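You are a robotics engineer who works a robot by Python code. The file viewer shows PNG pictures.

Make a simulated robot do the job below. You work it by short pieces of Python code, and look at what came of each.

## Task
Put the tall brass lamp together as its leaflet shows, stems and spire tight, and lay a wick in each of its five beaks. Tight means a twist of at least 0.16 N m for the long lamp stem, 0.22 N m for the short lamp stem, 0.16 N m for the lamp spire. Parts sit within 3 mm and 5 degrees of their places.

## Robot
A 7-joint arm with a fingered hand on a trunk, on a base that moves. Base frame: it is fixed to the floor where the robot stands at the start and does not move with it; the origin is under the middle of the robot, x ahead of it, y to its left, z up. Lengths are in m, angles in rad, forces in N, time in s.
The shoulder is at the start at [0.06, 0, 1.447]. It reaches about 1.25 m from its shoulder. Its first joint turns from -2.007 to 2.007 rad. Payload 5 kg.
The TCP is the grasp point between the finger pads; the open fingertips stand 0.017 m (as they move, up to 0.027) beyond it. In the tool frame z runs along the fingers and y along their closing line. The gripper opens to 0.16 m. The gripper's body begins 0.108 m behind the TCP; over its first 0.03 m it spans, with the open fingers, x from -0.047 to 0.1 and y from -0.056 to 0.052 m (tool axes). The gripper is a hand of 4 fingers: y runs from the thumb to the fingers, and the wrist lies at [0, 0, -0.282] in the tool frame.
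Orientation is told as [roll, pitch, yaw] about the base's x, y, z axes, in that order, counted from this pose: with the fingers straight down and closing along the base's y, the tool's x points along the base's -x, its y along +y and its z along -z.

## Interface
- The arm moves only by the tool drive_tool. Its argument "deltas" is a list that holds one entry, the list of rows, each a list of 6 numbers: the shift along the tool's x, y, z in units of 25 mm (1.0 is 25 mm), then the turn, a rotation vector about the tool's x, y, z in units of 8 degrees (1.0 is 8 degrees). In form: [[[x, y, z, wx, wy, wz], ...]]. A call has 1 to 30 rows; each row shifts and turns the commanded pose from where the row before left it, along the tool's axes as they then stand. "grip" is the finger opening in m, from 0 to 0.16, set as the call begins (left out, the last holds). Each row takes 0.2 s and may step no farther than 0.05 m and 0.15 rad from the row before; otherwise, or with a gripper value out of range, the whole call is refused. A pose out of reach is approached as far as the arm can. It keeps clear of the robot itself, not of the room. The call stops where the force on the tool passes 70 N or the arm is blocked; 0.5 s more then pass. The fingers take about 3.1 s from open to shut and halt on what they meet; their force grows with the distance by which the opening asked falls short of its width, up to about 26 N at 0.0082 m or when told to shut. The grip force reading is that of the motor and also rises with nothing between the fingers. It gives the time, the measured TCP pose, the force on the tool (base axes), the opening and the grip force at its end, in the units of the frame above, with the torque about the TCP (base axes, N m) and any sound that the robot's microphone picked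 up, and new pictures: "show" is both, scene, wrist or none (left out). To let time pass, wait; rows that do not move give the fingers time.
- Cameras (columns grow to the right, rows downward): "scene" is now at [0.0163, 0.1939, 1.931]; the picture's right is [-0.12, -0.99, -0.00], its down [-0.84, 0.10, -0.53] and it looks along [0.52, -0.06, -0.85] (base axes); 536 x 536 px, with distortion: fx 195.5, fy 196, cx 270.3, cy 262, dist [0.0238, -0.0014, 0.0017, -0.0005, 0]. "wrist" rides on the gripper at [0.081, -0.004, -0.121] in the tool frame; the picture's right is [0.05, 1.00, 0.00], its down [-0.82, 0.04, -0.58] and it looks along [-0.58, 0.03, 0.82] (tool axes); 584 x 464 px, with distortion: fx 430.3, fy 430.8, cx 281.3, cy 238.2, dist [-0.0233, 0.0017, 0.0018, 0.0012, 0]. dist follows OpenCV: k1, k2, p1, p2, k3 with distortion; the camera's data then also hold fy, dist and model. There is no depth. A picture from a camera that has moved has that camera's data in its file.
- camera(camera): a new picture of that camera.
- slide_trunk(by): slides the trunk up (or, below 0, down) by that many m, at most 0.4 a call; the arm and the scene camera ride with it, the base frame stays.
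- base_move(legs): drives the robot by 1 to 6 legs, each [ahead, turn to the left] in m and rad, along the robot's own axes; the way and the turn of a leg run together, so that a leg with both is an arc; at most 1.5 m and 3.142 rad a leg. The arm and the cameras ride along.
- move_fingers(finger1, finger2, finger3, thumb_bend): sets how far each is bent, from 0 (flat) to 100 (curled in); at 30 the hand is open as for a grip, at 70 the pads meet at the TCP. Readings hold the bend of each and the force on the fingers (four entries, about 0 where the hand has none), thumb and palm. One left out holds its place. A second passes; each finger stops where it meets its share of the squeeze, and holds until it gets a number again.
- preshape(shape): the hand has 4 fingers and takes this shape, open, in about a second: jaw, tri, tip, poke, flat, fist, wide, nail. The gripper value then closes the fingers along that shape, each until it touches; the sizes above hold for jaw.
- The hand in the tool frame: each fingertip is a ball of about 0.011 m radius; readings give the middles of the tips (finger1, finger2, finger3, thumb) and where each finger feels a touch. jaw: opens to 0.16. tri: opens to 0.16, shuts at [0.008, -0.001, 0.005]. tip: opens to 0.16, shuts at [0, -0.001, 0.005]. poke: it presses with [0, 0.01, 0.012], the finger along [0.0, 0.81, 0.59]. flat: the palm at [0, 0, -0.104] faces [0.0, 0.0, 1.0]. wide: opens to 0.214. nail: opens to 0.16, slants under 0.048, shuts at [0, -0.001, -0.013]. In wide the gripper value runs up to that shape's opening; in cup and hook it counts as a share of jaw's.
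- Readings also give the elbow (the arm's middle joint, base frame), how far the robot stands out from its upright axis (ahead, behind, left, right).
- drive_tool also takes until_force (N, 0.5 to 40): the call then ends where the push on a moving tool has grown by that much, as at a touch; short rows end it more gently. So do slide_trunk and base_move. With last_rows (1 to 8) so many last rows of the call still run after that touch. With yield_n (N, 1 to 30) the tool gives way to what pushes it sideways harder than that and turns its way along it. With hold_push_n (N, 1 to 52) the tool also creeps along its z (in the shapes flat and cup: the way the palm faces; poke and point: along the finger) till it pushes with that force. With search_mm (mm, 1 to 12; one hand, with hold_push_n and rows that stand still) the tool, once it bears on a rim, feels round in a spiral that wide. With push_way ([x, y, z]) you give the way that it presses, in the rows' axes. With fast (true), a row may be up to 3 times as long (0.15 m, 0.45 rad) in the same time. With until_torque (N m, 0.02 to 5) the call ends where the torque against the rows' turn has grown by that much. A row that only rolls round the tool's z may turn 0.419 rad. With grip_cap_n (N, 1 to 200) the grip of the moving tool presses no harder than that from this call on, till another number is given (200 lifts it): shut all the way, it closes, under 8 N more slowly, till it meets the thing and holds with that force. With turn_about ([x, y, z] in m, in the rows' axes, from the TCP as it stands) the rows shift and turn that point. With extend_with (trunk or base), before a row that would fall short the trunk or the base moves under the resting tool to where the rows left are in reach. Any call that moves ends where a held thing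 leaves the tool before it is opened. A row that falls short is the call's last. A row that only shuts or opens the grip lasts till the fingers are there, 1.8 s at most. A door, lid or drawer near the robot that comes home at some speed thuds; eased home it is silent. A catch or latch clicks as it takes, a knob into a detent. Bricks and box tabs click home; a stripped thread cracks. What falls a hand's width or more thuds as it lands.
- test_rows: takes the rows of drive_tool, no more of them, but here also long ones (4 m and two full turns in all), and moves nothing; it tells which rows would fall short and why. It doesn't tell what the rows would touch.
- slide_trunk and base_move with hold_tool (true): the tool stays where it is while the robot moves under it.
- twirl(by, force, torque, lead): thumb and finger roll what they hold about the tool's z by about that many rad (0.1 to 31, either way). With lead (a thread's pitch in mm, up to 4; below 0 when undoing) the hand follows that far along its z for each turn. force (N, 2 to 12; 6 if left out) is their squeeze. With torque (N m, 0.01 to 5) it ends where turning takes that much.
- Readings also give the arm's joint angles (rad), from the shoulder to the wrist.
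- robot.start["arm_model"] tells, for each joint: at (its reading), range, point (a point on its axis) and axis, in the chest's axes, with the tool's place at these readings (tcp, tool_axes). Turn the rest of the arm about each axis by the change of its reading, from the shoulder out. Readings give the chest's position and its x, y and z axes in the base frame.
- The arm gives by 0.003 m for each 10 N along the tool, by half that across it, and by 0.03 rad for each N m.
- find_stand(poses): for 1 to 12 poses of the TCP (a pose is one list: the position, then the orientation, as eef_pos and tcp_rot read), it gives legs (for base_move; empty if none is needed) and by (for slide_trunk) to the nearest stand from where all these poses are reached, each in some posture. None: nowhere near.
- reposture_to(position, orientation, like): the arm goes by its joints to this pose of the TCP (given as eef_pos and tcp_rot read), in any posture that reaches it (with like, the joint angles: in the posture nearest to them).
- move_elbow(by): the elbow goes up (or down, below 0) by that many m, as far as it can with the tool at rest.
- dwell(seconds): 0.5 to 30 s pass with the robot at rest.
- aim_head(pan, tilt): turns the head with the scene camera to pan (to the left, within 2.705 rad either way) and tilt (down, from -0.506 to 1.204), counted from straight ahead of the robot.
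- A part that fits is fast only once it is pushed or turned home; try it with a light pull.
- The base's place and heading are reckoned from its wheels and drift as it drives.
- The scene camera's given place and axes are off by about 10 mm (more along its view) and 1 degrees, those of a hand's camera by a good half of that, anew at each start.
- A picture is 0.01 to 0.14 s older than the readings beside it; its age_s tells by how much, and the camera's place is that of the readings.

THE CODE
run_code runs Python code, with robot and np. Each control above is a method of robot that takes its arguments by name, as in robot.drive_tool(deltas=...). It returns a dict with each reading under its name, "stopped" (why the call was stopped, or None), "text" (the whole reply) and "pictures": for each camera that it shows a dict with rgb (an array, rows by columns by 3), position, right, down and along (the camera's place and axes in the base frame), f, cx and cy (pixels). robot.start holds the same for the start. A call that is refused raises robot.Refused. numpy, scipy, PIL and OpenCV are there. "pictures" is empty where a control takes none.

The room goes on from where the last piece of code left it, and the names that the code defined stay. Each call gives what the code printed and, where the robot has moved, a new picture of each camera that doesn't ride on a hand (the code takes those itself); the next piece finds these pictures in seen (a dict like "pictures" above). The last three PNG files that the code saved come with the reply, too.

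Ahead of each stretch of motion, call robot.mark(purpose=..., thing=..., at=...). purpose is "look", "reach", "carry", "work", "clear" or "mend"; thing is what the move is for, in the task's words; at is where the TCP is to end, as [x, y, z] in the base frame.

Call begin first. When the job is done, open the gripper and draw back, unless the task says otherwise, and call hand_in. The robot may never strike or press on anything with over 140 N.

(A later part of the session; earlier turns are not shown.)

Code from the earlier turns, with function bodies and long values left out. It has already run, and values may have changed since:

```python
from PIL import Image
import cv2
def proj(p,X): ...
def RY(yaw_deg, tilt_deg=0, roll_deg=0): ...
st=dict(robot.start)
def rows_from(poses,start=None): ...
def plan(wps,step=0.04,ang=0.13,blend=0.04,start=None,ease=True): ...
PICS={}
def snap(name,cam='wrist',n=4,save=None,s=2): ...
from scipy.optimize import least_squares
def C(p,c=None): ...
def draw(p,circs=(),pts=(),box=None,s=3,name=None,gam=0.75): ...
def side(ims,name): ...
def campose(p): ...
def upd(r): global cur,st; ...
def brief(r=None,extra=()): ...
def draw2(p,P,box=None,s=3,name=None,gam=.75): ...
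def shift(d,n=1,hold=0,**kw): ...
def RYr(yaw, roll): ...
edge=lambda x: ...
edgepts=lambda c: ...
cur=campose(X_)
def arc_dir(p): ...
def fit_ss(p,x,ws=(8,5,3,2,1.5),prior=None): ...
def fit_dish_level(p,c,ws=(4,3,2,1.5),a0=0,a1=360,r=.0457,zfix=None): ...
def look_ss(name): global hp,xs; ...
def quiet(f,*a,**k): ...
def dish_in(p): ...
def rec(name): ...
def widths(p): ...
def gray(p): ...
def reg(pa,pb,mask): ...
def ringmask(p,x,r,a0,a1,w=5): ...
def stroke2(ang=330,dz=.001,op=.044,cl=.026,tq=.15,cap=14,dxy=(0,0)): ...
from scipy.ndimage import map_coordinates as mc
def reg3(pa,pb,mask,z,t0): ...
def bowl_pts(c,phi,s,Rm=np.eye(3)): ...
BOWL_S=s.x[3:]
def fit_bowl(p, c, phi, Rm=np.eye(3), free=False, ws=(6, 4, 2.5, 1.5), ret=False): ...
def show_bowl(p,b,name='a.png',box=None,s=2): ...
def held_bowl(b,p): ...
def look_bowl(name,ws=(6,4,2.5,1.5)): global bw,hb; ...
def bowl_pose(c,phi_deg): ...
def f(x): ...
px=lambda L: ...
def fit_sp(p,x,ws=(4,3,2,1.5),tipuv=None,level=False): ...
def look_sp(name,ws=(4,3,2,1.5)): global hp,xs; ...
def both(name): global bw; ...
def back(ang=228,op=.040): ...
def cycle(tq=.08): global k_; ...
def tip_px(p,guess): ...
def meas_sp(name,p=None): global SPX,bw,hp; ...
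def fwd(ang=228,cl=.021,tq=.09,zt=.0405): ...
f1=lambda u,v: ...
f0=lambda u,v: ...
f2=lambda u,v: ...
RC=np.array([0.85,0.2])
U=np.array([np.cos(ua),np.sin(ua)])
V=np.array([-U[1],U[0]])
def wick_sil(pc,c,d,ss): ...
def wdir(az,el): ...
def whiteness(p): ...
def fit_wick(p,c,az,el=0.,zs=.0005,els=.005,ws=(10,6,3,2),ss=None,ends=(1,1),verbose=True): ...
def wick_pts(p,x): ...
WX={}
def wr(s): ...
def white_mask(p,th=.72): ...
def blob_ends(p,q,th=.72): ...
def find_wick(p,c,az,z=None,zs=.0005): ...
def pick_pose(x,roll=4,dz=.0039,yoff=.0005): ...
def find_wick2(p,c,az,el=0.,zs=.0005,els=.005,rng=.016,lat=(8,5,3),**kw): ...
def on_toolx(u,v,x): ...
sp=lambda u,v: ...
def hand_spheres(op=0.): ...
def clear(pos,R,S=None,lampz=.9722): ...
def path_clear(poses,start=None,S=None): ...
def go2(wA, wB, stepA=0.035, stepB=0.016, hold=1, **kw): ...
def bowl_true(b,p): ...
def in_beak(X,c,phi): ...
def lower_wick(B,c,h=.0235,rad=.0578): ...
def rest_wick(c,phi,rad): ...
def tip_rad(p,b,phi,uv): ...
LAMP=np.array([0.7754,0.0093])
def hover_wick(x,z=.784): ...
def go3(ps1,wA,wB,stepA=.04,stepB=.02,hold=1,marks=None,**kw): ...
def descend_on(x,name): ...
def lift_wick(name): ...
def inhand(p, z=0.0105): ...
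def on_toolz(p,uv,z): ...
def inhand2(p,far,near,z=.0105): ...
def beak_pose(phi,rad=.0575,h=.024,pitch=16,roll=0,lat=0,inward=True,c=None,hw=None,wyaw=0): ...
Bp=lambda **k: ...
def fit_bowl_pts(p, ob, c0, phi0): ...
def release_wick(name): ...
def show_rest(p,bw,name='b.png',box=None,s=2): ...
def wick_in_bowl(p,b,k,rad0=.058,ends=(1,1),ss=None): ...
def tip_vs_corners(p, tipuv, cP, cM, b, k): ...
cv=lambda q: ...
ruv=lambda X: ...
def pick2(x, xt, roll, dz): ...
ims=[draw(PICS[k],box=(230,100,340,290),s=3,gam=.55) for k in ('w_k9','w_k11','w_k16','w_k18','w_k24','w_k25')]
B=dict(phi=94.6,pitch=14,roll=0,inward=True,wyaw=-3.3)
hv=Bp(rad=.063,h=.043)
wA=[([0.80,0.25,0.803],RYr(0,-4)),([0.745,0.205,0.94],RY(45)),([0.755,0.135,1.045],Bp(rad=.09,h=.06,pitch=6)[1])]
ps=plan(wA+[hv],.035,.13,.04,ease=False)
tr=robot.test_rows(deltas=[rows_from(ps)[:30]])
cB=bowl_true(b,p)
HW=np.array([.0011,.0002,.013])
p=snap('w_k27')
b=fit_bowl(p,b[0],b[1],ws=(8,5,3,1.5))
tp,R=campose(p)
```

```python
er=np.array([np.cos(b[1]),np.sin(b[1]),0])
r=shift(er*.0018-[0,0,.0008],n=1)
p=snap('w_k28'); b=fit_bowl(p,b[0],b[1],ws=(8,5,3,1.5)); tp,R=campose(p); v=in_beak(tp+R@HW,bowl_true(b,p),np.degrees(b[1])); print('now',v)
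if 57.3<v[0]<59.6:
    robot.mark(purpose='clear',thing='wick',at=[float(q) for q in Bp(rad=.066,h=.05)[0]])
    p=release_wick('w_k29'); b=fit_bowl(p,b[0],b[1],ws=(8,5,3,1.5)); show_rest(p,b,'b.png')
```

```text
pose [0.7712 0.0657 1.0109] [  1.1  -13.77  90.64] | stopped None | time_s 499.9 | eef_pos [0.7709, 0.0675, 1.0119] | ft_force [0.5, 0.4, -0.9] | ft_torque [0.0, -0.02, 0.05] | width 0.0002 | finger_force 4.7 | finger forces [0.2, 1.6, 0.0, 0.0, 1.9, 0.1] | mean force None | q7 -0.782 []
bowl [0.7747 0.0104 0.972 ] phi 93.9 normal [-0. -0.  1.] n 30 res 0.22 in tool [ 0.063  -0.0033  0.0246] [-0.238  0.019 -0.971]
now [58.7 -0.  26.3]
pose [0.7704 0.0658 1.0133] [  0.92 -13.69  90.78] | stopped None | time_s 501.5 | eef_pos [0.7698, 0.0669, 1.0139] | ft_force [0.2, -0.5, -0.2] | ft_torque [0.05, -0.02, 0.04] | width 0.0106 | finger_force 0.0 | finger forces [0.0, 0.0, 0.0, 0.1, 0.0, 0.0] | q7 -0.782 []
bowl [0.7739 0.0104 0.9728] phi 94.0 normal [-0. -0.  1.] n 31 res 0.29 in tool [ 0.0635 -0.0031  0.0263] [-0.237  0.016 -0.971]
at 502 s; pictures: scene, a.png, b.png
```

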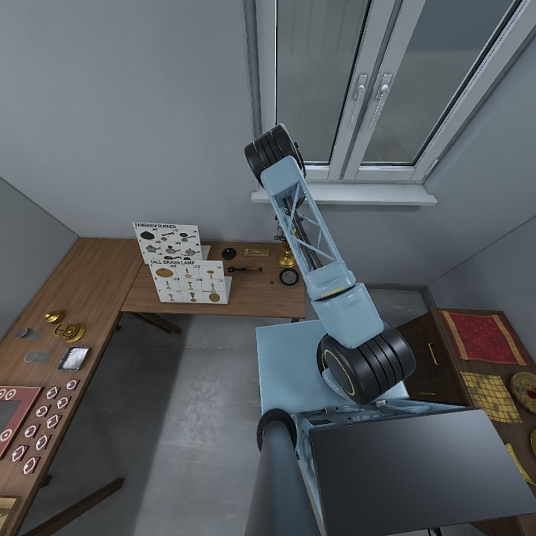

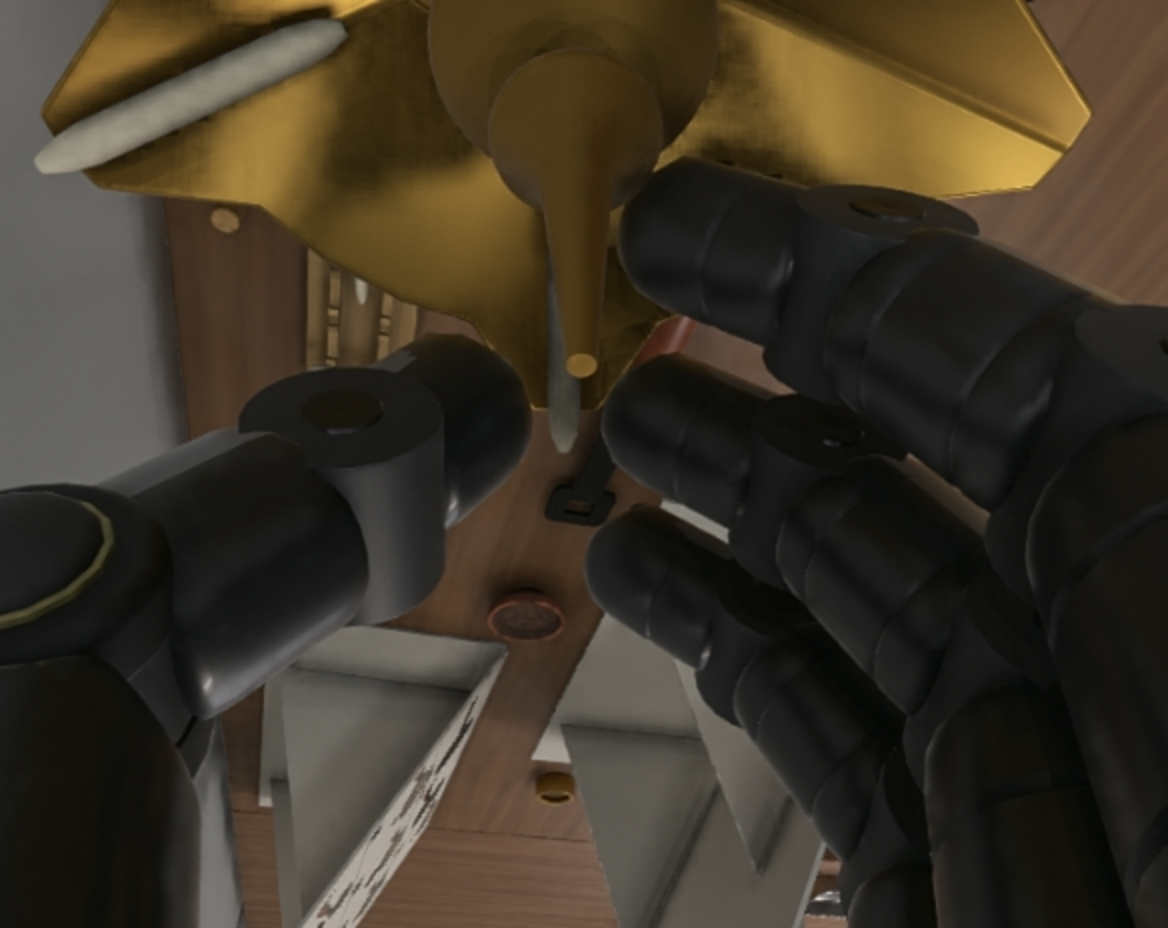

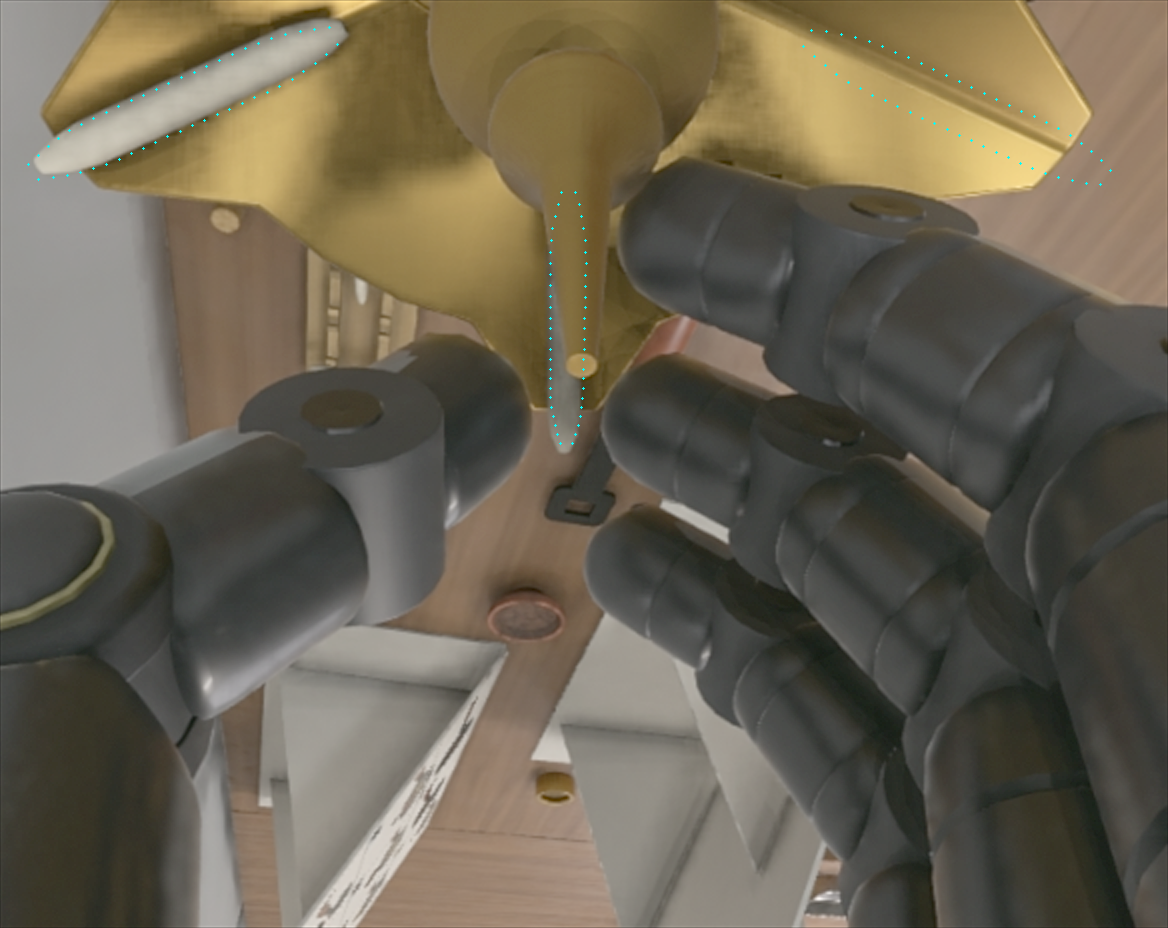

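```python
print(tip_rad(PICS['w_k29'],b,np.degrees(b[1]),np.array([282.3,226.3]))); x1=wick_in_bowl(PICS['w_k29'],b,-1)
def chan(p,vs,u0=.002):
    pc=C(p); G=cv2.GaussianBlur(gray(p),(0,0),.7); best=None; vs=np.array(vs); vm=vs.mean()
    for du in np.arange(-.005,.0051,.0002):
        for sl in np.arange(-.04,.041,.005):
            sc=0
            for e,sg in ((-.0156,1),(-.0106,-1),(.0106,1),(.0155,-1)):
                f=lambda o:(lambda q:mc(G,[q[:,1],q[:,0]],order=1,mode='nearest'))(proj(pc,np.c_[RC+np.outer(u0+du+e+o+sl*(vs-vm),U)+np.outer(vs,V),np.full(len(vs),.7532)]))
                sc+=np.median(sg*(f(.0005)-f(-.0005)))
            if best is None or sc>best[0]: best=(sc,u0+du,sl)
    return lambda v:np.r_[RC+U*(best[1]+best[2]*(v-vm))+V*v,.7532],best
for k,vs in (('w_k22',np.linspace(-.03,.01,20)),('w_k25',np.linspace(-.05,.02,20))):
    print(k,chan(PICS[k],vs)[1])
p=PICS['w_k26']; draw(p,box=(140,60,230,200),s=7,name='d.png',gam=.6,pts=[WX[2][:3],WX[5][:3]]);
```

```text
(np.float64(0.0833), array([0.4, 0. ]))
beak 22 rad,lat,h [56.1 -0.6 11.8] yaw 0.4
w_k22 (np.float32(75.57898), np.float64(0.002199999999999991), np.float64(-0.010000000000000016))
w_k25 (np.float32(78.11885), np.float64(0.0031999999999999893), np.float64(-0.010000000000000016))
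at 502 s; pictures: d.png
```

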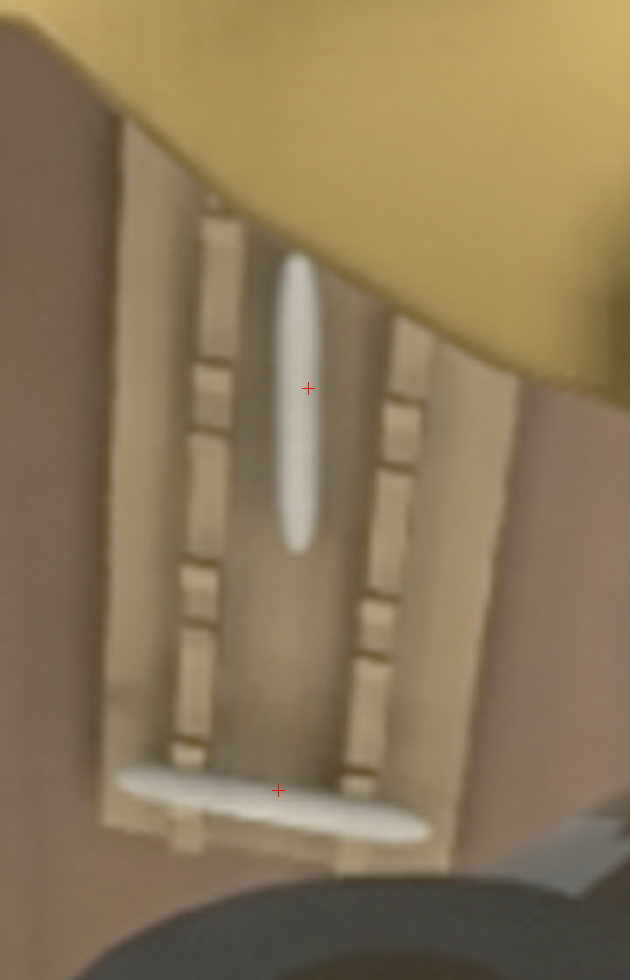

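```python
x=WX[2].copy(); x[:2]=RC+U*.002+V*.094; x[3]=np.radians(-9.3)
hv=hover_wick(x); hv=(hv[0],RYr(-9.3,0)); robot.mark(purpose='reach',thing='wick',at=[float(v) for v in hv[0]])
ps1=plan([Bp(rad=.064,h=.046)],step=.008,ease=False)
r=go3(ps1,[Bp(rad=.105,h=.06,pitch=6),([0.755,0.22,0.94],RY(45)),([0.80,0.29,0.803],RYr(0,0))],[hv])
p=snap('w_k30'); x=find_wick2(p,x[:3],x[3]); f,bs=chan(p,np.linspace(.0,.05,20)); print(bs)
draw2(p,np.vstack([wick_pts(p,x)]+[f(v)+np.r_[U,0]*e for v in np.linspace(0,.06,12) for e in (-.0156,-.0106,.0106,.0155)]),None,2,'a.png',gam=.6);
```

```text
min clearance mm: sill, wall, spire, bowl, dish [32. 39.  8. -0. 85.] at [ 0 20  0  0  0] of 21
pose [0.8658 0.2935 0.786 ] [ 0.59  0.23 -9.45] | stopped None | time_s 506.3 | eef_pos [0.8646, 0.2941, 0.7841] | ft_force [0.4, -0.5, 0.2] | ft_torque [-0.02, -0.02, 0.01] | width 0.0107 | finger_force 0.0 | finger forces [0.0, 0.1, 0.0, 0.0, 0.1, 0.0] | q7 1.747 []
ends 49.0 33.0 shift 0.0002 -0.0025 | wick [0.8675 0.2893 0.7562] az -8.8 el -0.0 n 55 res 0.1 tool [-0.0025 -0.0041  0.0298] [-1.     0.012 -0.004] rack uv (np.float64(3.0), np.float64(91.0))
(np.float32(84.2315), np.float64(0.0025999999999999903), np.float64(-0.005000000000000018))
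at 506 s; pictures: scene, a.png
```

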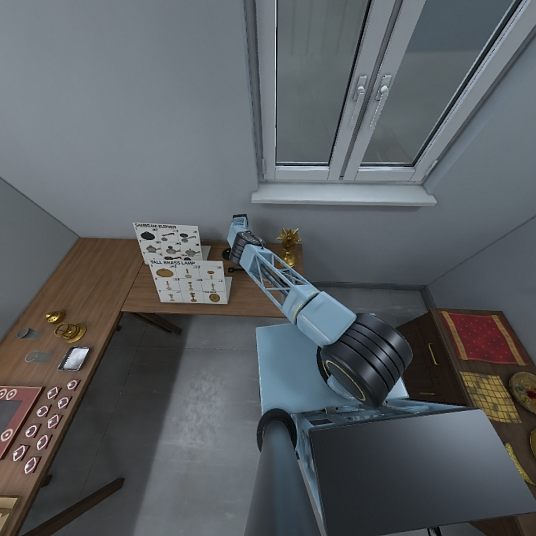

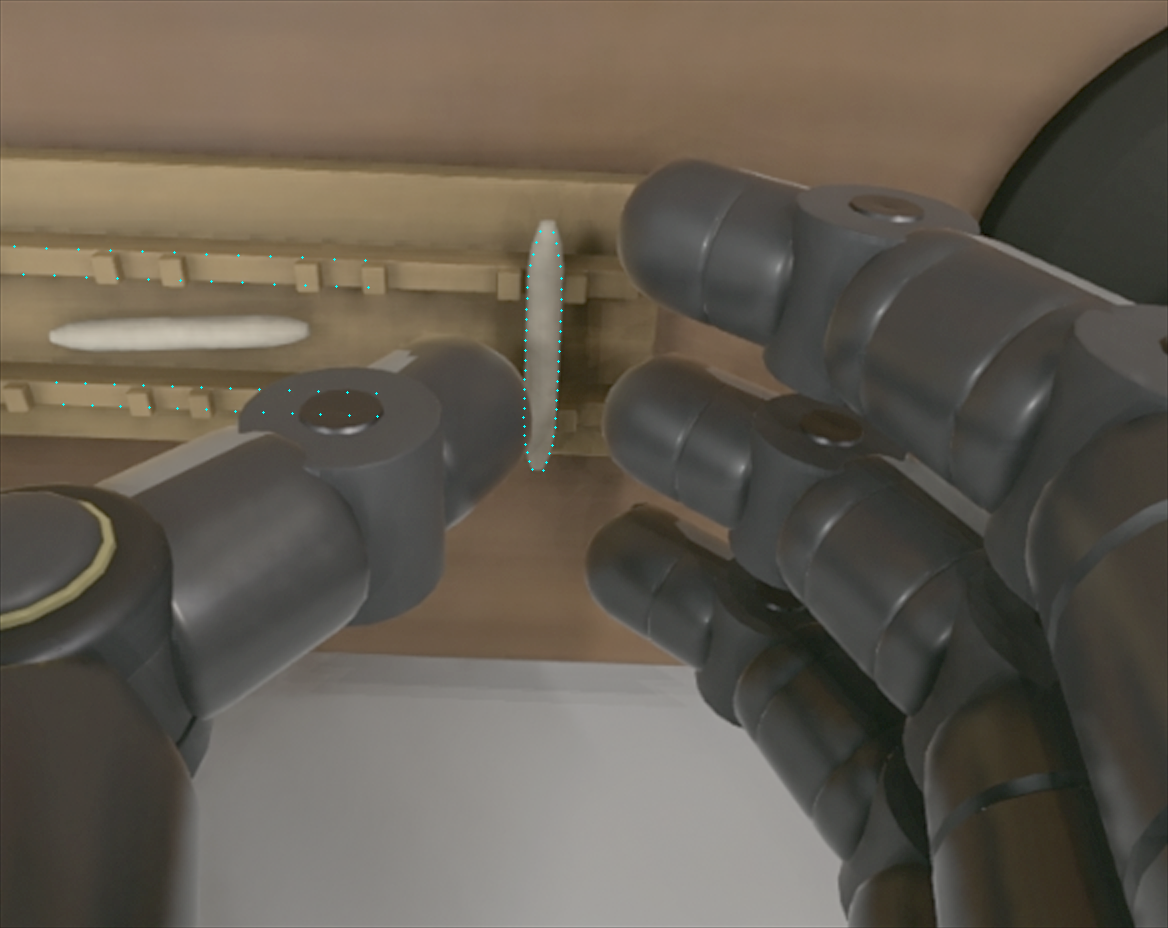

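```python
def descend2(x,f,name,roll=0,dz=.0044):
    xt=f((x[:2]-RC)@V)-np.r_[U,0]*.0016
    tg=pick2(x,xt,roll,dz); w1=(tg[0]+[0,0,.011],tg[1]); print(tg[0]); assert np.linalg.norm(tg[0][:2]-cur[0][:2])<.009
    rows=rows_from(plan([w1],step=.004,ang=.04,ease=False))+rows_from(plan([tg],step=.0019,ease=False,start=w1),w1)
    r=upd(robot.drive_tool(deltas=[rows],until_force=2.5)); brief(extra=('finger forces','touch'))
    p=snap(name); x=fit_wick(p,x[:3],x[3],ws=(10,6,3,2)); draw2(p,wick_pts(p,x),None,2,'a.png',gam=.6); return x
x=descend2(x,f,'w_k31')
```

```text
[0.8653 0.29   0.7658]
pose [0.8658 0.2884 0.7672] [-0.41 -0.33 -8.93] | stopped stopped in row 9: the force on the tool changed by as much as was asked; the commanded pose now lies on the row's line, as far along as the tool got | time_s 508.7 | eef_pos [0.8656, 0.2904, 0.7685] | ft_force [0.0, 0.4, 1.7] | ft_torque [-0.03, 0.04, 0.01] | width 0.0107 | finger_force 0.1 | finger forces [0.4, 0.1, 0.1, 0.1, 1.7, 0.0] | touch [[0.0268, 0.0132, 0.0186], None, None, [-0.0018, -0.0194, 0.015]] | q7 1.777 []
wick [0.8658 0.2888 0.7562] az -9.0 el -0.0 n 62 res 0.1 tool [0.0001 0.0005 0.011 ] [-1.    -0.002  0.006] rack uv (np.float64(1.4), np.float64(90.2))
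at 509 s; pictures: scene, a.png
```

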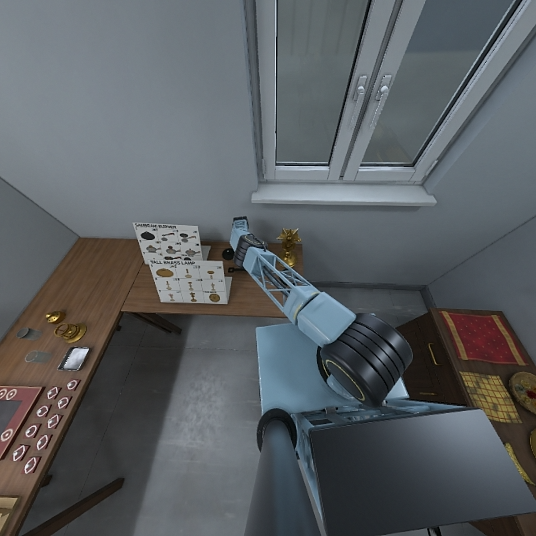

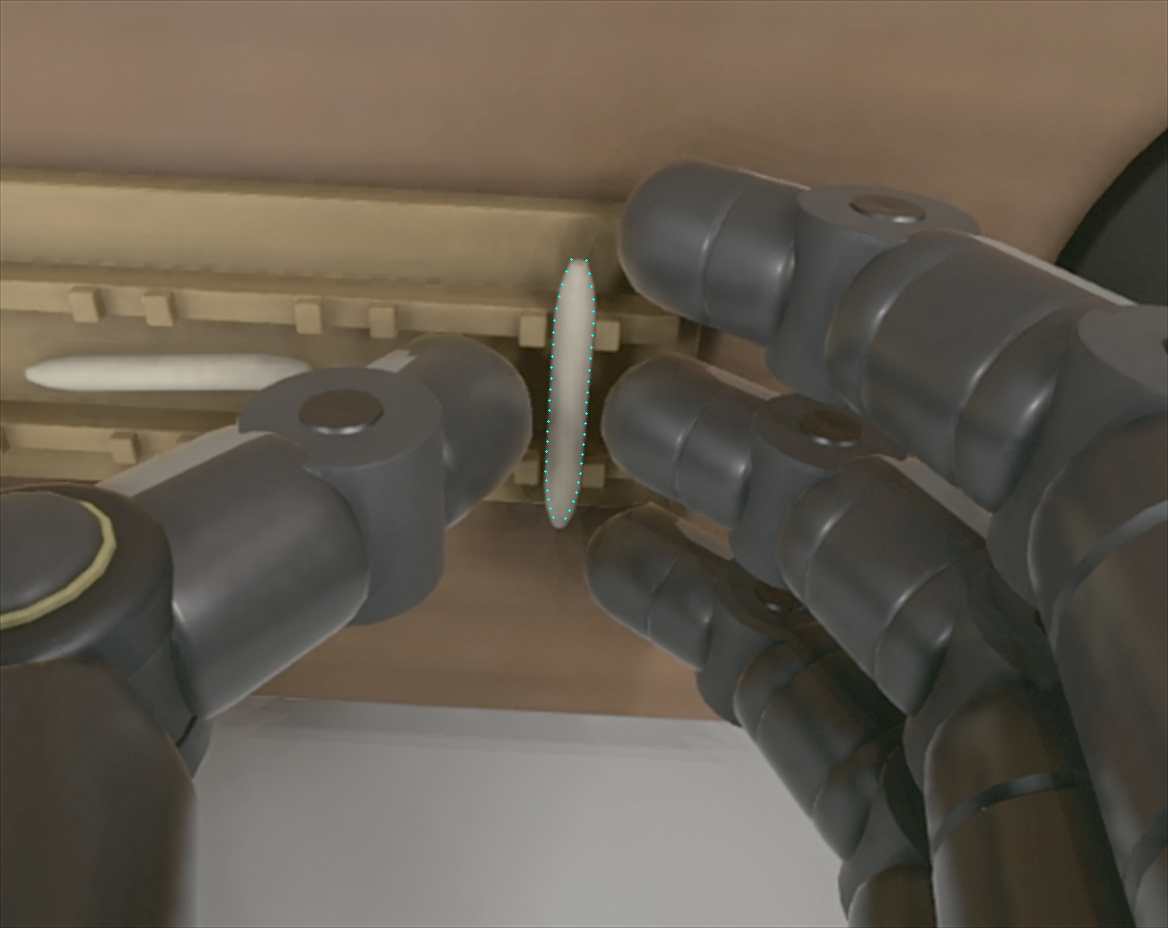

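```python
r=upd(robot.drive_tool(deltas=[[[0.]*6]*4],grip=0.0,grip_cap_n=6)); brief(extra=('finger forces','fingertips','touch'))
ff=st['finger forces']
if ff[1]>1.3 and ff[4]>1.3:
    robot.mark(purpose='carry',thing='wick',at=[0.745,-0.04,1.012]); p=lift_wick('w_k32')
else: p=snap('w_k32')
draw(p,box=(230,100,340,290),s=5,name='c.png',gam=.55); draw(p,s=2,name='b.png',gam=.6);
```

```text
pose [0.8661 0.2878 0.7681] [-0.43 -0.28 -8.93] | stopped None | time_s 509.9 | eef_pos [0.8651, 0.291, 0.766] | ft_force [-0.5, 0.0, 0.0] | ft_torque [-0.01, -0.02, -0.05] | width 0.0009 | finger_force 5.9 | finger forces [0.7, 2.9, 0.3, 0.0, 4.3, 0.0] | fingertips [[0.0302, 0.0088, 0.0065], [-0.0002, 0.0132, 0.005], [-0.0301, 0.0085, 0.0047], [-0.0001, -0.0116, 0.0039]] | touch [[0.025, 0.0005, 0.0078], [-0.0001, 0.0035, 0.0079], [-0.0232, 0.0028, 0.0068], [0.0008, -0.0024, 0.0077]] | q7 1.775 []
pose [0.8645 0.2899 0.7877] [-0.32 -0.31 -8.96] | stopped None | time_s 511.2 | eef_pos [0.8641, 0.2915, 0.7864] | ft_force [-0.5, -0.4, 0.1] | ft_torque [0.01, -0.02, 0.02] | width 0.0001 | finger_force 3.8 | finger forces [0.4, 2.8, 0.4, 0.0, 3.2, 0.0] | fingertips [[0.0302, 0.0088, 0.0065], [0.0004, 0.0119, 0.0069], [-0.03, 0.009, 0.006], [-0.0001, -0.0116, 0.0039]] | touch [[0.0256, 0.0009, 0.0079], [-0.0004, 0.0041, 0.0089], [-0.023, 0.0019, 0.0078], [-0.0007, -0.002, 0.0085]] | q7 1.731 []
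at 511 s; pictures: scene, c.png, b.png
```

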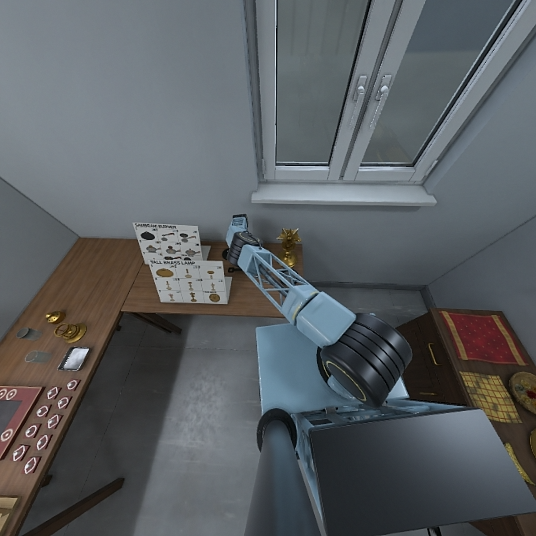

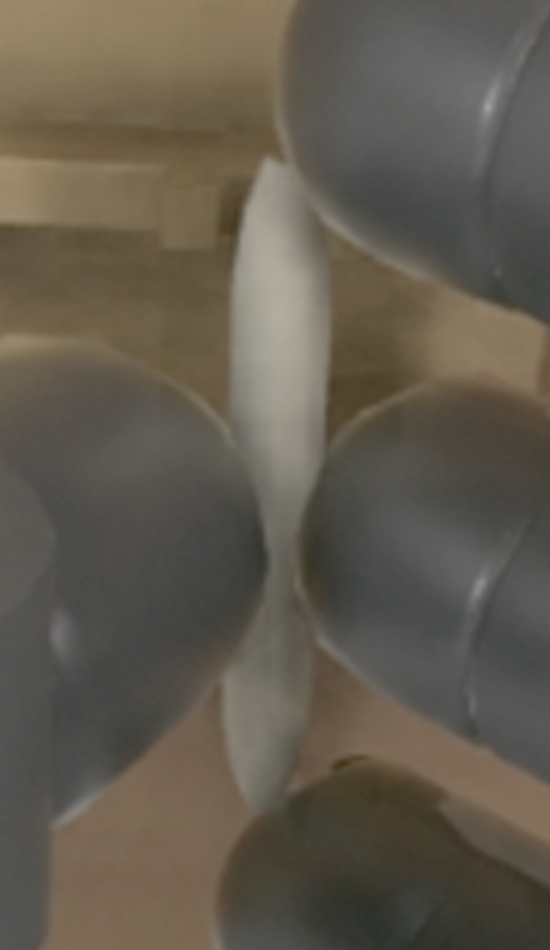

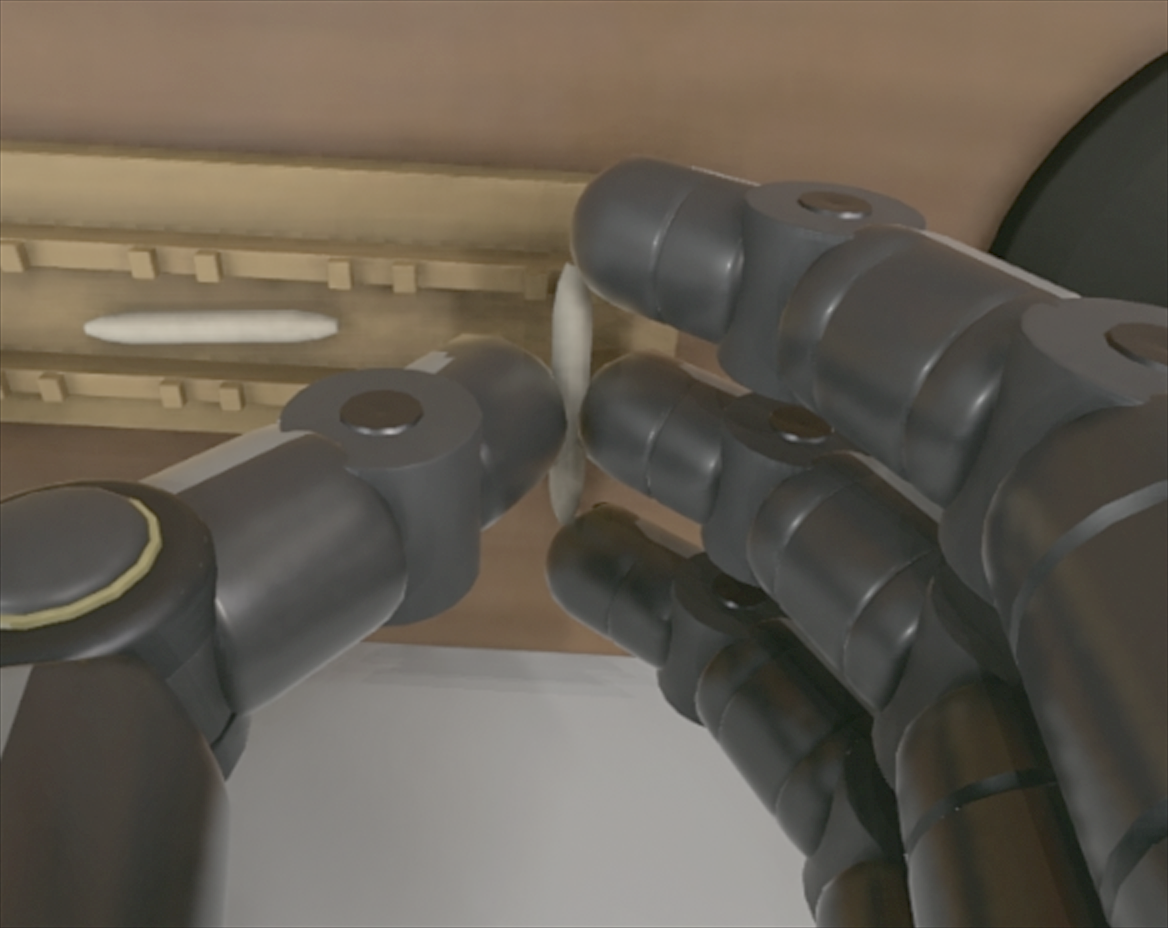

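```python
c,yw=inhand2(PICS['w_k32'],(262,812),(283,157),z=.0095); print(on_toolz(PICS['w_k32'],(np.array([283,157])+.5)/5-.5+[230,100],.0095))
HW=np.array([.0011,.0004,.0098]); LP=np.r_[LAMP,.9728]
def trow(wps):
    ps=plan(wps,.1,.35,.04,ease=False); t=robot.test_rows(deltas=[rows_from(ps)]); return t['text'].split('\n')[0][:300]
for ph,inw,mid in ((238.2,True,-70),(238.2,False,30),(166.2,True,100),(166.2,False,-12)):
    B=dict(phi=ph,pitch=14,roll=0,inward=inw,wyaw=-1.5)
    print(ph,inw,(clear(*Bp(rad=.063,h=.043))*1000).round(),(clear(*Bp(rad=.0578,h=.029))*1000).round(),Bp(rad=.0578,h=.029)[0])
    print('  ',trow([([0.80,0.28,0.803],RY(-9)),([0.70,0.17,0.98],RY(mid*.6)),([0.66,0.05,1.045],RY(mid)),Bp(rad=.063,h=.043),Bp(rad=.0578,h=.029)]))
```

```text
centre [0.0005 0.0005 0.0095] yaw -2.0
[ 0.0239 -0.0003  0.0095]
238.2 True [37. 81. 10.  9. 94.] [36. 79.  6. -5. 80.] [ 0.7453 -0.0385  1.0116]
   every row is in reach
238.2 False [32. 79.  7.  8. 93.] [31. 77.  3. -6. 79.] [ 0.7471 -0.0371  1.011 ]
   every row is in reach
166.2 True [27. 77. 10.  9. 94.] [33. 71.  6. -5. 80.] [0.7206 0.0232 1.0116]
   every row is in reach
166.2 False [55. 75.  7.  8. 93.] [47. 69.  3. -6. 79.] [0.7225 0.0219 1.011 ]
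   every row is in reach
at 511 s; pictures: scene
```

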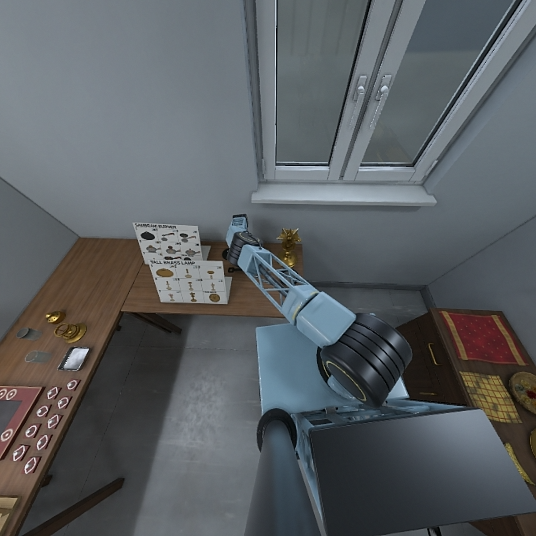

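```python
B=dict(phi=238.2,pitch=14,roll=0,inward=False,wyaw=-1.8)
hv=Bp(rad=.064,h=.045); robot.mark(purpose='carry',thing='wick',at=[float(v) for v in Bp(rad=.058,h=.0295)[0]])
r=go2([([0.80,0.28,0.803],RY(-4)),([0.70,0.17,0.98],RY(22)),([0.675,0.03,1.045],RY(45)),Bp(rad=.088,lat=-.012,h=.055,pitch=8)],[hv])
p=snap('w_k33'); b=fit_bowl(p,np.r_[LAMP,.9728]-.0013*cur[1][:,0],np.radians(94.2),ws=(8,5,3,1.5)); show_bowl(p,b,'b.png')
draw(p,box=(230,100,340,290),s=5,name='c.png',gam=.55);
```

```text
min clearance mm: sill, wall, spire, bowl, dish [32. 49.  8. 10. 95.] at [19  0 19 19 19] of 20
pose [ 0.7472 -0.0427  1.0277] [-0.37 13.9  56.51] | stopped None | time_s 515.8 | eef_pos [0.7456, -0.043, 1.0281] | ft_force [0.4, 0.5, 0.2] | ft_torque [0.04, 0.01, 0.01] | width 0.0001 | finger_force 2.8 | finger forces [0.1, 2.2, 0.1, 0.0, 2.3, 0.0] | touch [None, [-0.0004, 0.0032, 0.0082], None, [0.0007, -0.0018, 0.0084]] | q7 0.037 []
bowl [0.7768 0.011  0.9703] phi 94.4 normal [-0. -0.  1.] n 45 res 0.31 in tool [-0.0731  0.0052  0.0411] [ 0.24  -0.006 -0.971]
at 516 s; pictures: scene, b.png, c.png
```

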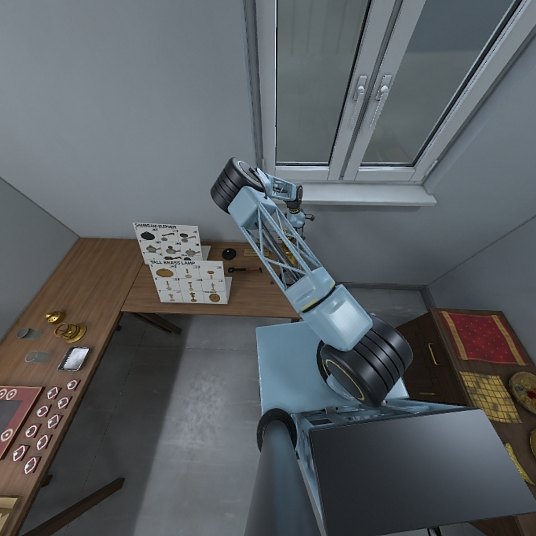

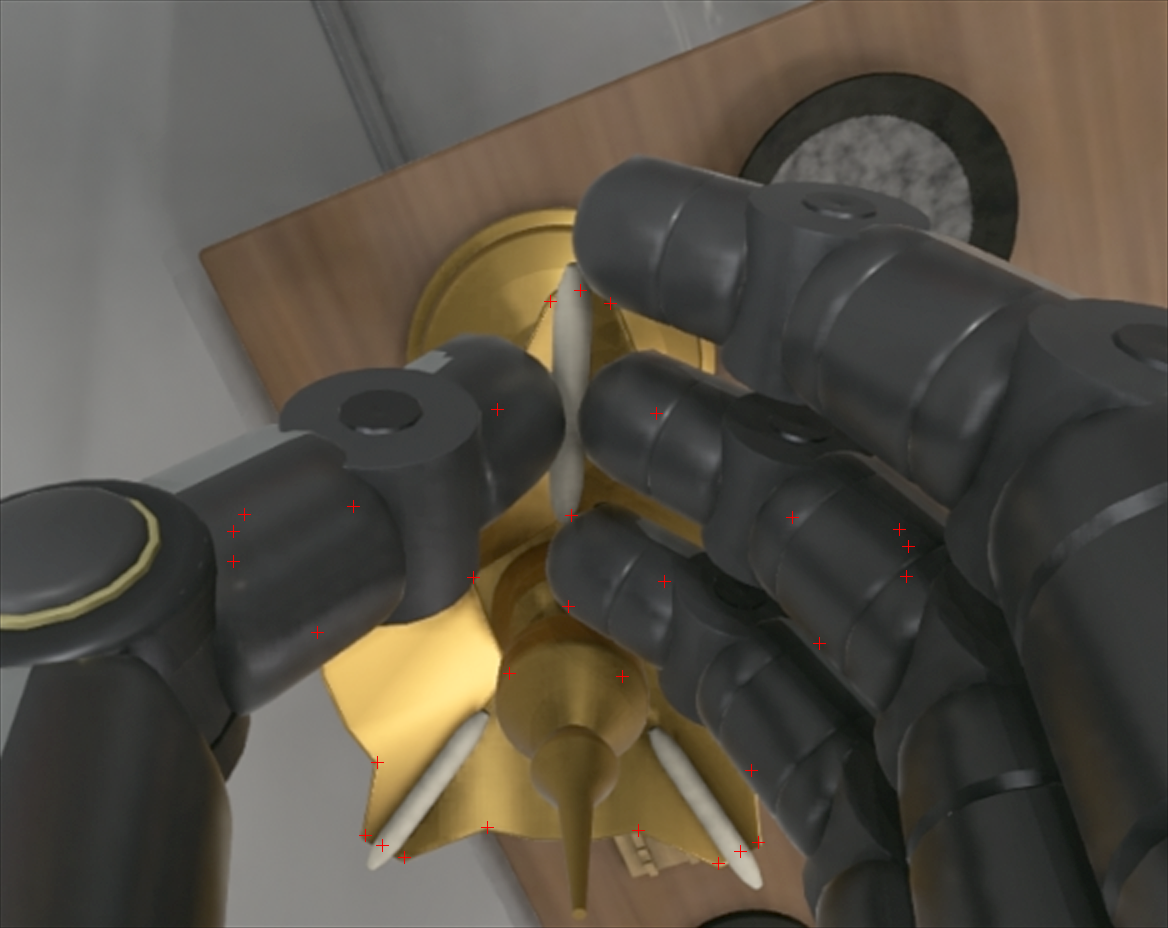

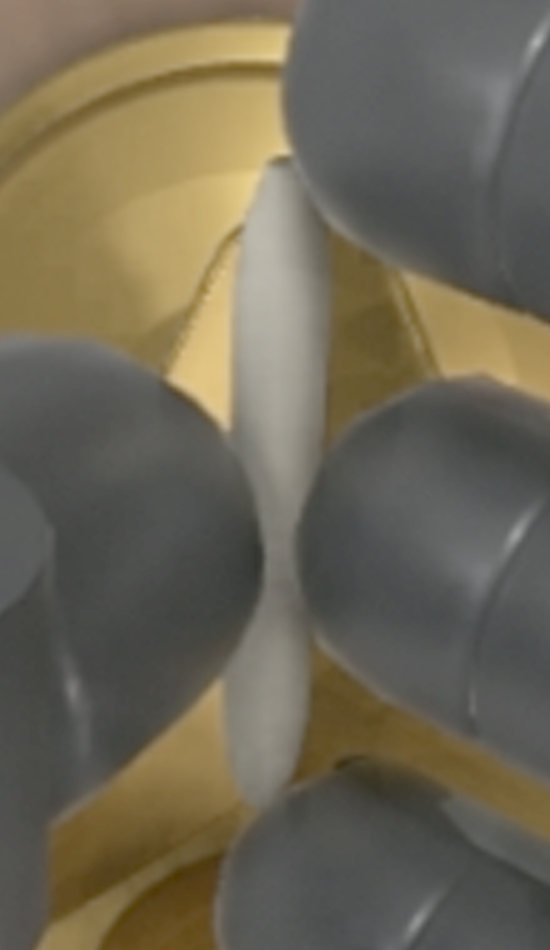

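```python
def fit_bowl_m(p,c,phi,z=None,ws=(6,4,2.5,1.5),zs=.001,name=None):
    pc=C(p); x=np.zeros(4); c=np.array(c,float); rgb=cv2.GaussianBlur(p['rgb'].astype(float),(0,0),.8)
    sat=(rgb[...,0]-rgb[...,2])/(rgb[...,0]+1); grey=(sat<.12)&(rgb.mean(2)<75); bad=cv2.dilate(cv2.morphologyEx(grey.astype(np.uint8),cv2.MORPH_OPEN,np.ones((7,7))),np.ones((9,9)))>0
    def segs(x):
        P=bowl_pts(c+x[:3],phi+x[3],BOWL_S); A=[];Bq=[]
        for i in range(5):
            for a,b_ in ((P['rimP'][i],P['tcP'][i]),(P['rimM'][i],P['tcM'][i])):
                for t in np.linspace(.1,.9,12): A.append(a+(b_-a)*t); Bq.append(a+(b_-a)*(t+.02))
            g=lambda t: c+x[:3]+np.array([BOWL_S[3]*np.cos(phi+x[3]+i*1.2566+t),BOWL_S[3]*np.sin(phi+x[3]+i*1.2566+t),BOWL_S[5]])
            for t in np.linspace(.33,.93,12): A.append(g(t)); Bq.append(g(t+.01))
        return proj(pc,np.array(A)),proj(pc,np.array(Bq))
    for w in ws:
        q,q2=segs(x); t=q2-q; t/=np.linalg.norm(t,axis=1)[:,None]; n=np.c_[t[:,1],-t[:,0]]
        s_=np.arange(-w,w+.01,.1); S=q[:,None,:]+s_[None,:,None]*n[:,None,:]
        D=np.sqrt(sum(np.gradient(mc(rgb[...,k],[S[...,1],S[...,0]],order=3,mode='nearest'),axis=1)**2 for k in range(3)))*10; k=D.argmax(1)
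        qi=np.clip(q.round().astype(int),0,[583,463])
        ok=(D.max(1)>3)&(k>0)&(k<len(s_)-1)&(q[:,0]>3)&(q[:,0]<580)&(q[:,1]>3)&(q[:,1]<460)&~bad[qi[:,1],qi[:,0]]
        e=q+s_[k][:,None]*n
        f=lambda x:np.r_[((segs(x)[0]-e)*n).sum(1)[ok],0 if z is None else (c[2]+x[2]-z)/zs]
        so=least_squares(f,x,loss='cauchy',f_scale=.6,x_scale=[.001,.001,.001,.01]) if z is None else least_squares(f,x,loss='soft_l1',f_scale=.6,x_scale=[.001,.001,.001,.01]); x=so.x
    print('bowl',(c+x[:3]).round(4),np.degrees(phi+x[3]).round(1),'n',ok.sum(),'res',np.median(np.abs(so.fun)).round(2))
    if name:
        t=draw(p,s=2,gam=.6)
        for a,o in zip(segs(x)[0],ok): cv2.circle(t,tuple(int(round((v+.5)*2-.5)) for v in a),1,(0,255,255) if o else (255,0,0),-1)
        Image.fromarray(t).save(name)
    return c+x[:3],phi+x[3],np.eye(3)
p=PICS['w_k33']; tp,R=campose(p); c,yw=inhand2(p,(258,809),(282,157),z=.0097)
for z in (None,.9728):
    b2=fit_bowl_m(p,b[0],b[1],z,zs=.00005,name='b.png' if z is None else None); print(in_beak(tp+R@HW,bowl_true(b2,p),np.degrees(b2[1])+144))
b=fit_bowl_m(p,b[0],b[1]); wick_in_bowl(p,b,0); wick_in_bowl(p,b,-1);
```

```text
centre [0.0006 0.0004 0.0097] yaw -1.8
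bowl [0.7762 0.0111 0.9708] 93.7 n 54 res 0.18
[63.1  3.8 47.3]
bowl [0.7754 0.0096 0.9728] 94.2 n 66 res 0.63
[61.4  3.2 45.4]
bowl [0.7762 0.0111 0.9708] 93.7 n 54 res 0.18
beak 94 rad,lat,h [60.1  0.1 11.8] yaw 0.9
beak 22 rad,lat,h [56.5 -0.3 11.8] yaw 0.7
at 516 s; pictures: b.png
```

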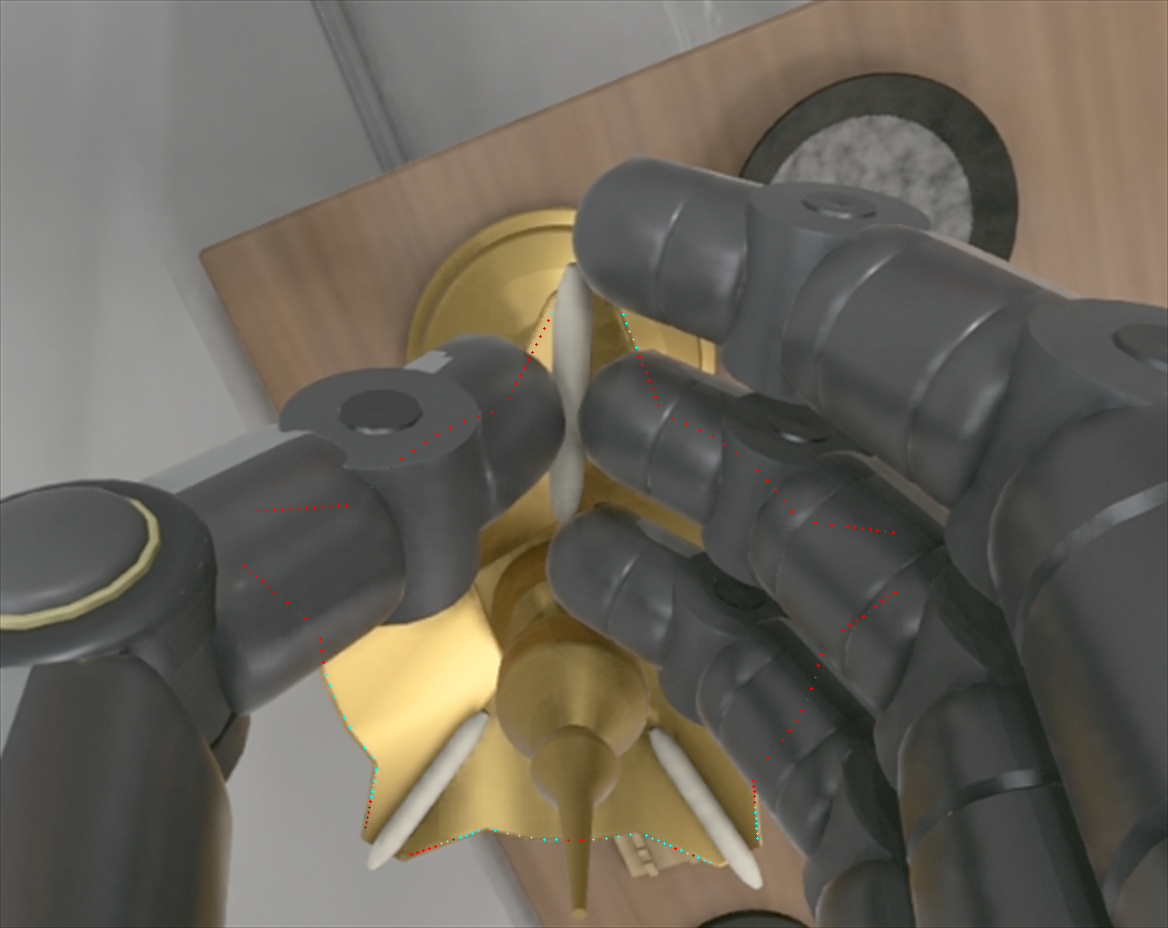

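```python
b=(np.array([.7759,.0104,.9718]),np.radians(94.1),np.eye(3)); cB=bowl_true(b,p); HW=np.array([.0014,.0003,.0098]); B['phi']=238.1
print(in_beak(tp+R@HW,cB,B['phi']),Bp(rad=.058,h=.030,c=cB)[0])
r=lower_wick(B,cB,h=.030,rad=.058)
p=snap('w_k34'); b=fit_bowl(p,b[0],b[1],ws=(8,5,3,1.5)); show_bowl(p,b,'b.png',box=(130,100,450,464),s=3); draw(p,box=(230,100,340,290),s=5,name='c.png',gam=.55)
tp,R=campose(p); print('now',in_beak(tp+R@HW,bowl_true(b,p),np.degrees(b[1])+144))
```

```text
[62.7  3.3 46.4] [ 0.7468 -0.0369  1.0113]
pose [ 0.746  -0.0375  1.0125] [-0.28 13.95 56.28] | stopped None | time_s 517.8 | eef_pos [0.7447, -0.0367, 1.0128] | ft_force [0.2, 0.3, 0.3] | ft_torque [-0.01, 0.02, -0.03] | width 0.0001 | finger_force 2.2 | finger forces [0.2, 2.1, 0.0, 0.0, 2.4, 0.1] | touch [None, [0.0001, 0.0031, 0.0082], None, [0.0014, -0.0035, 0.0079]] | q7 0.047 []
bowl [0.7755 0.0106 0.9717] phi 93.7 normal [ 0. -0.  1.] n 43 res 0.33 in tool [-0.0645  0.0023  0.026 ] [ 0.241 -0.005 -0.971]
now [58.9  0.6 31.3]
at 518 s; pictures: scene, b.png, c.png
```

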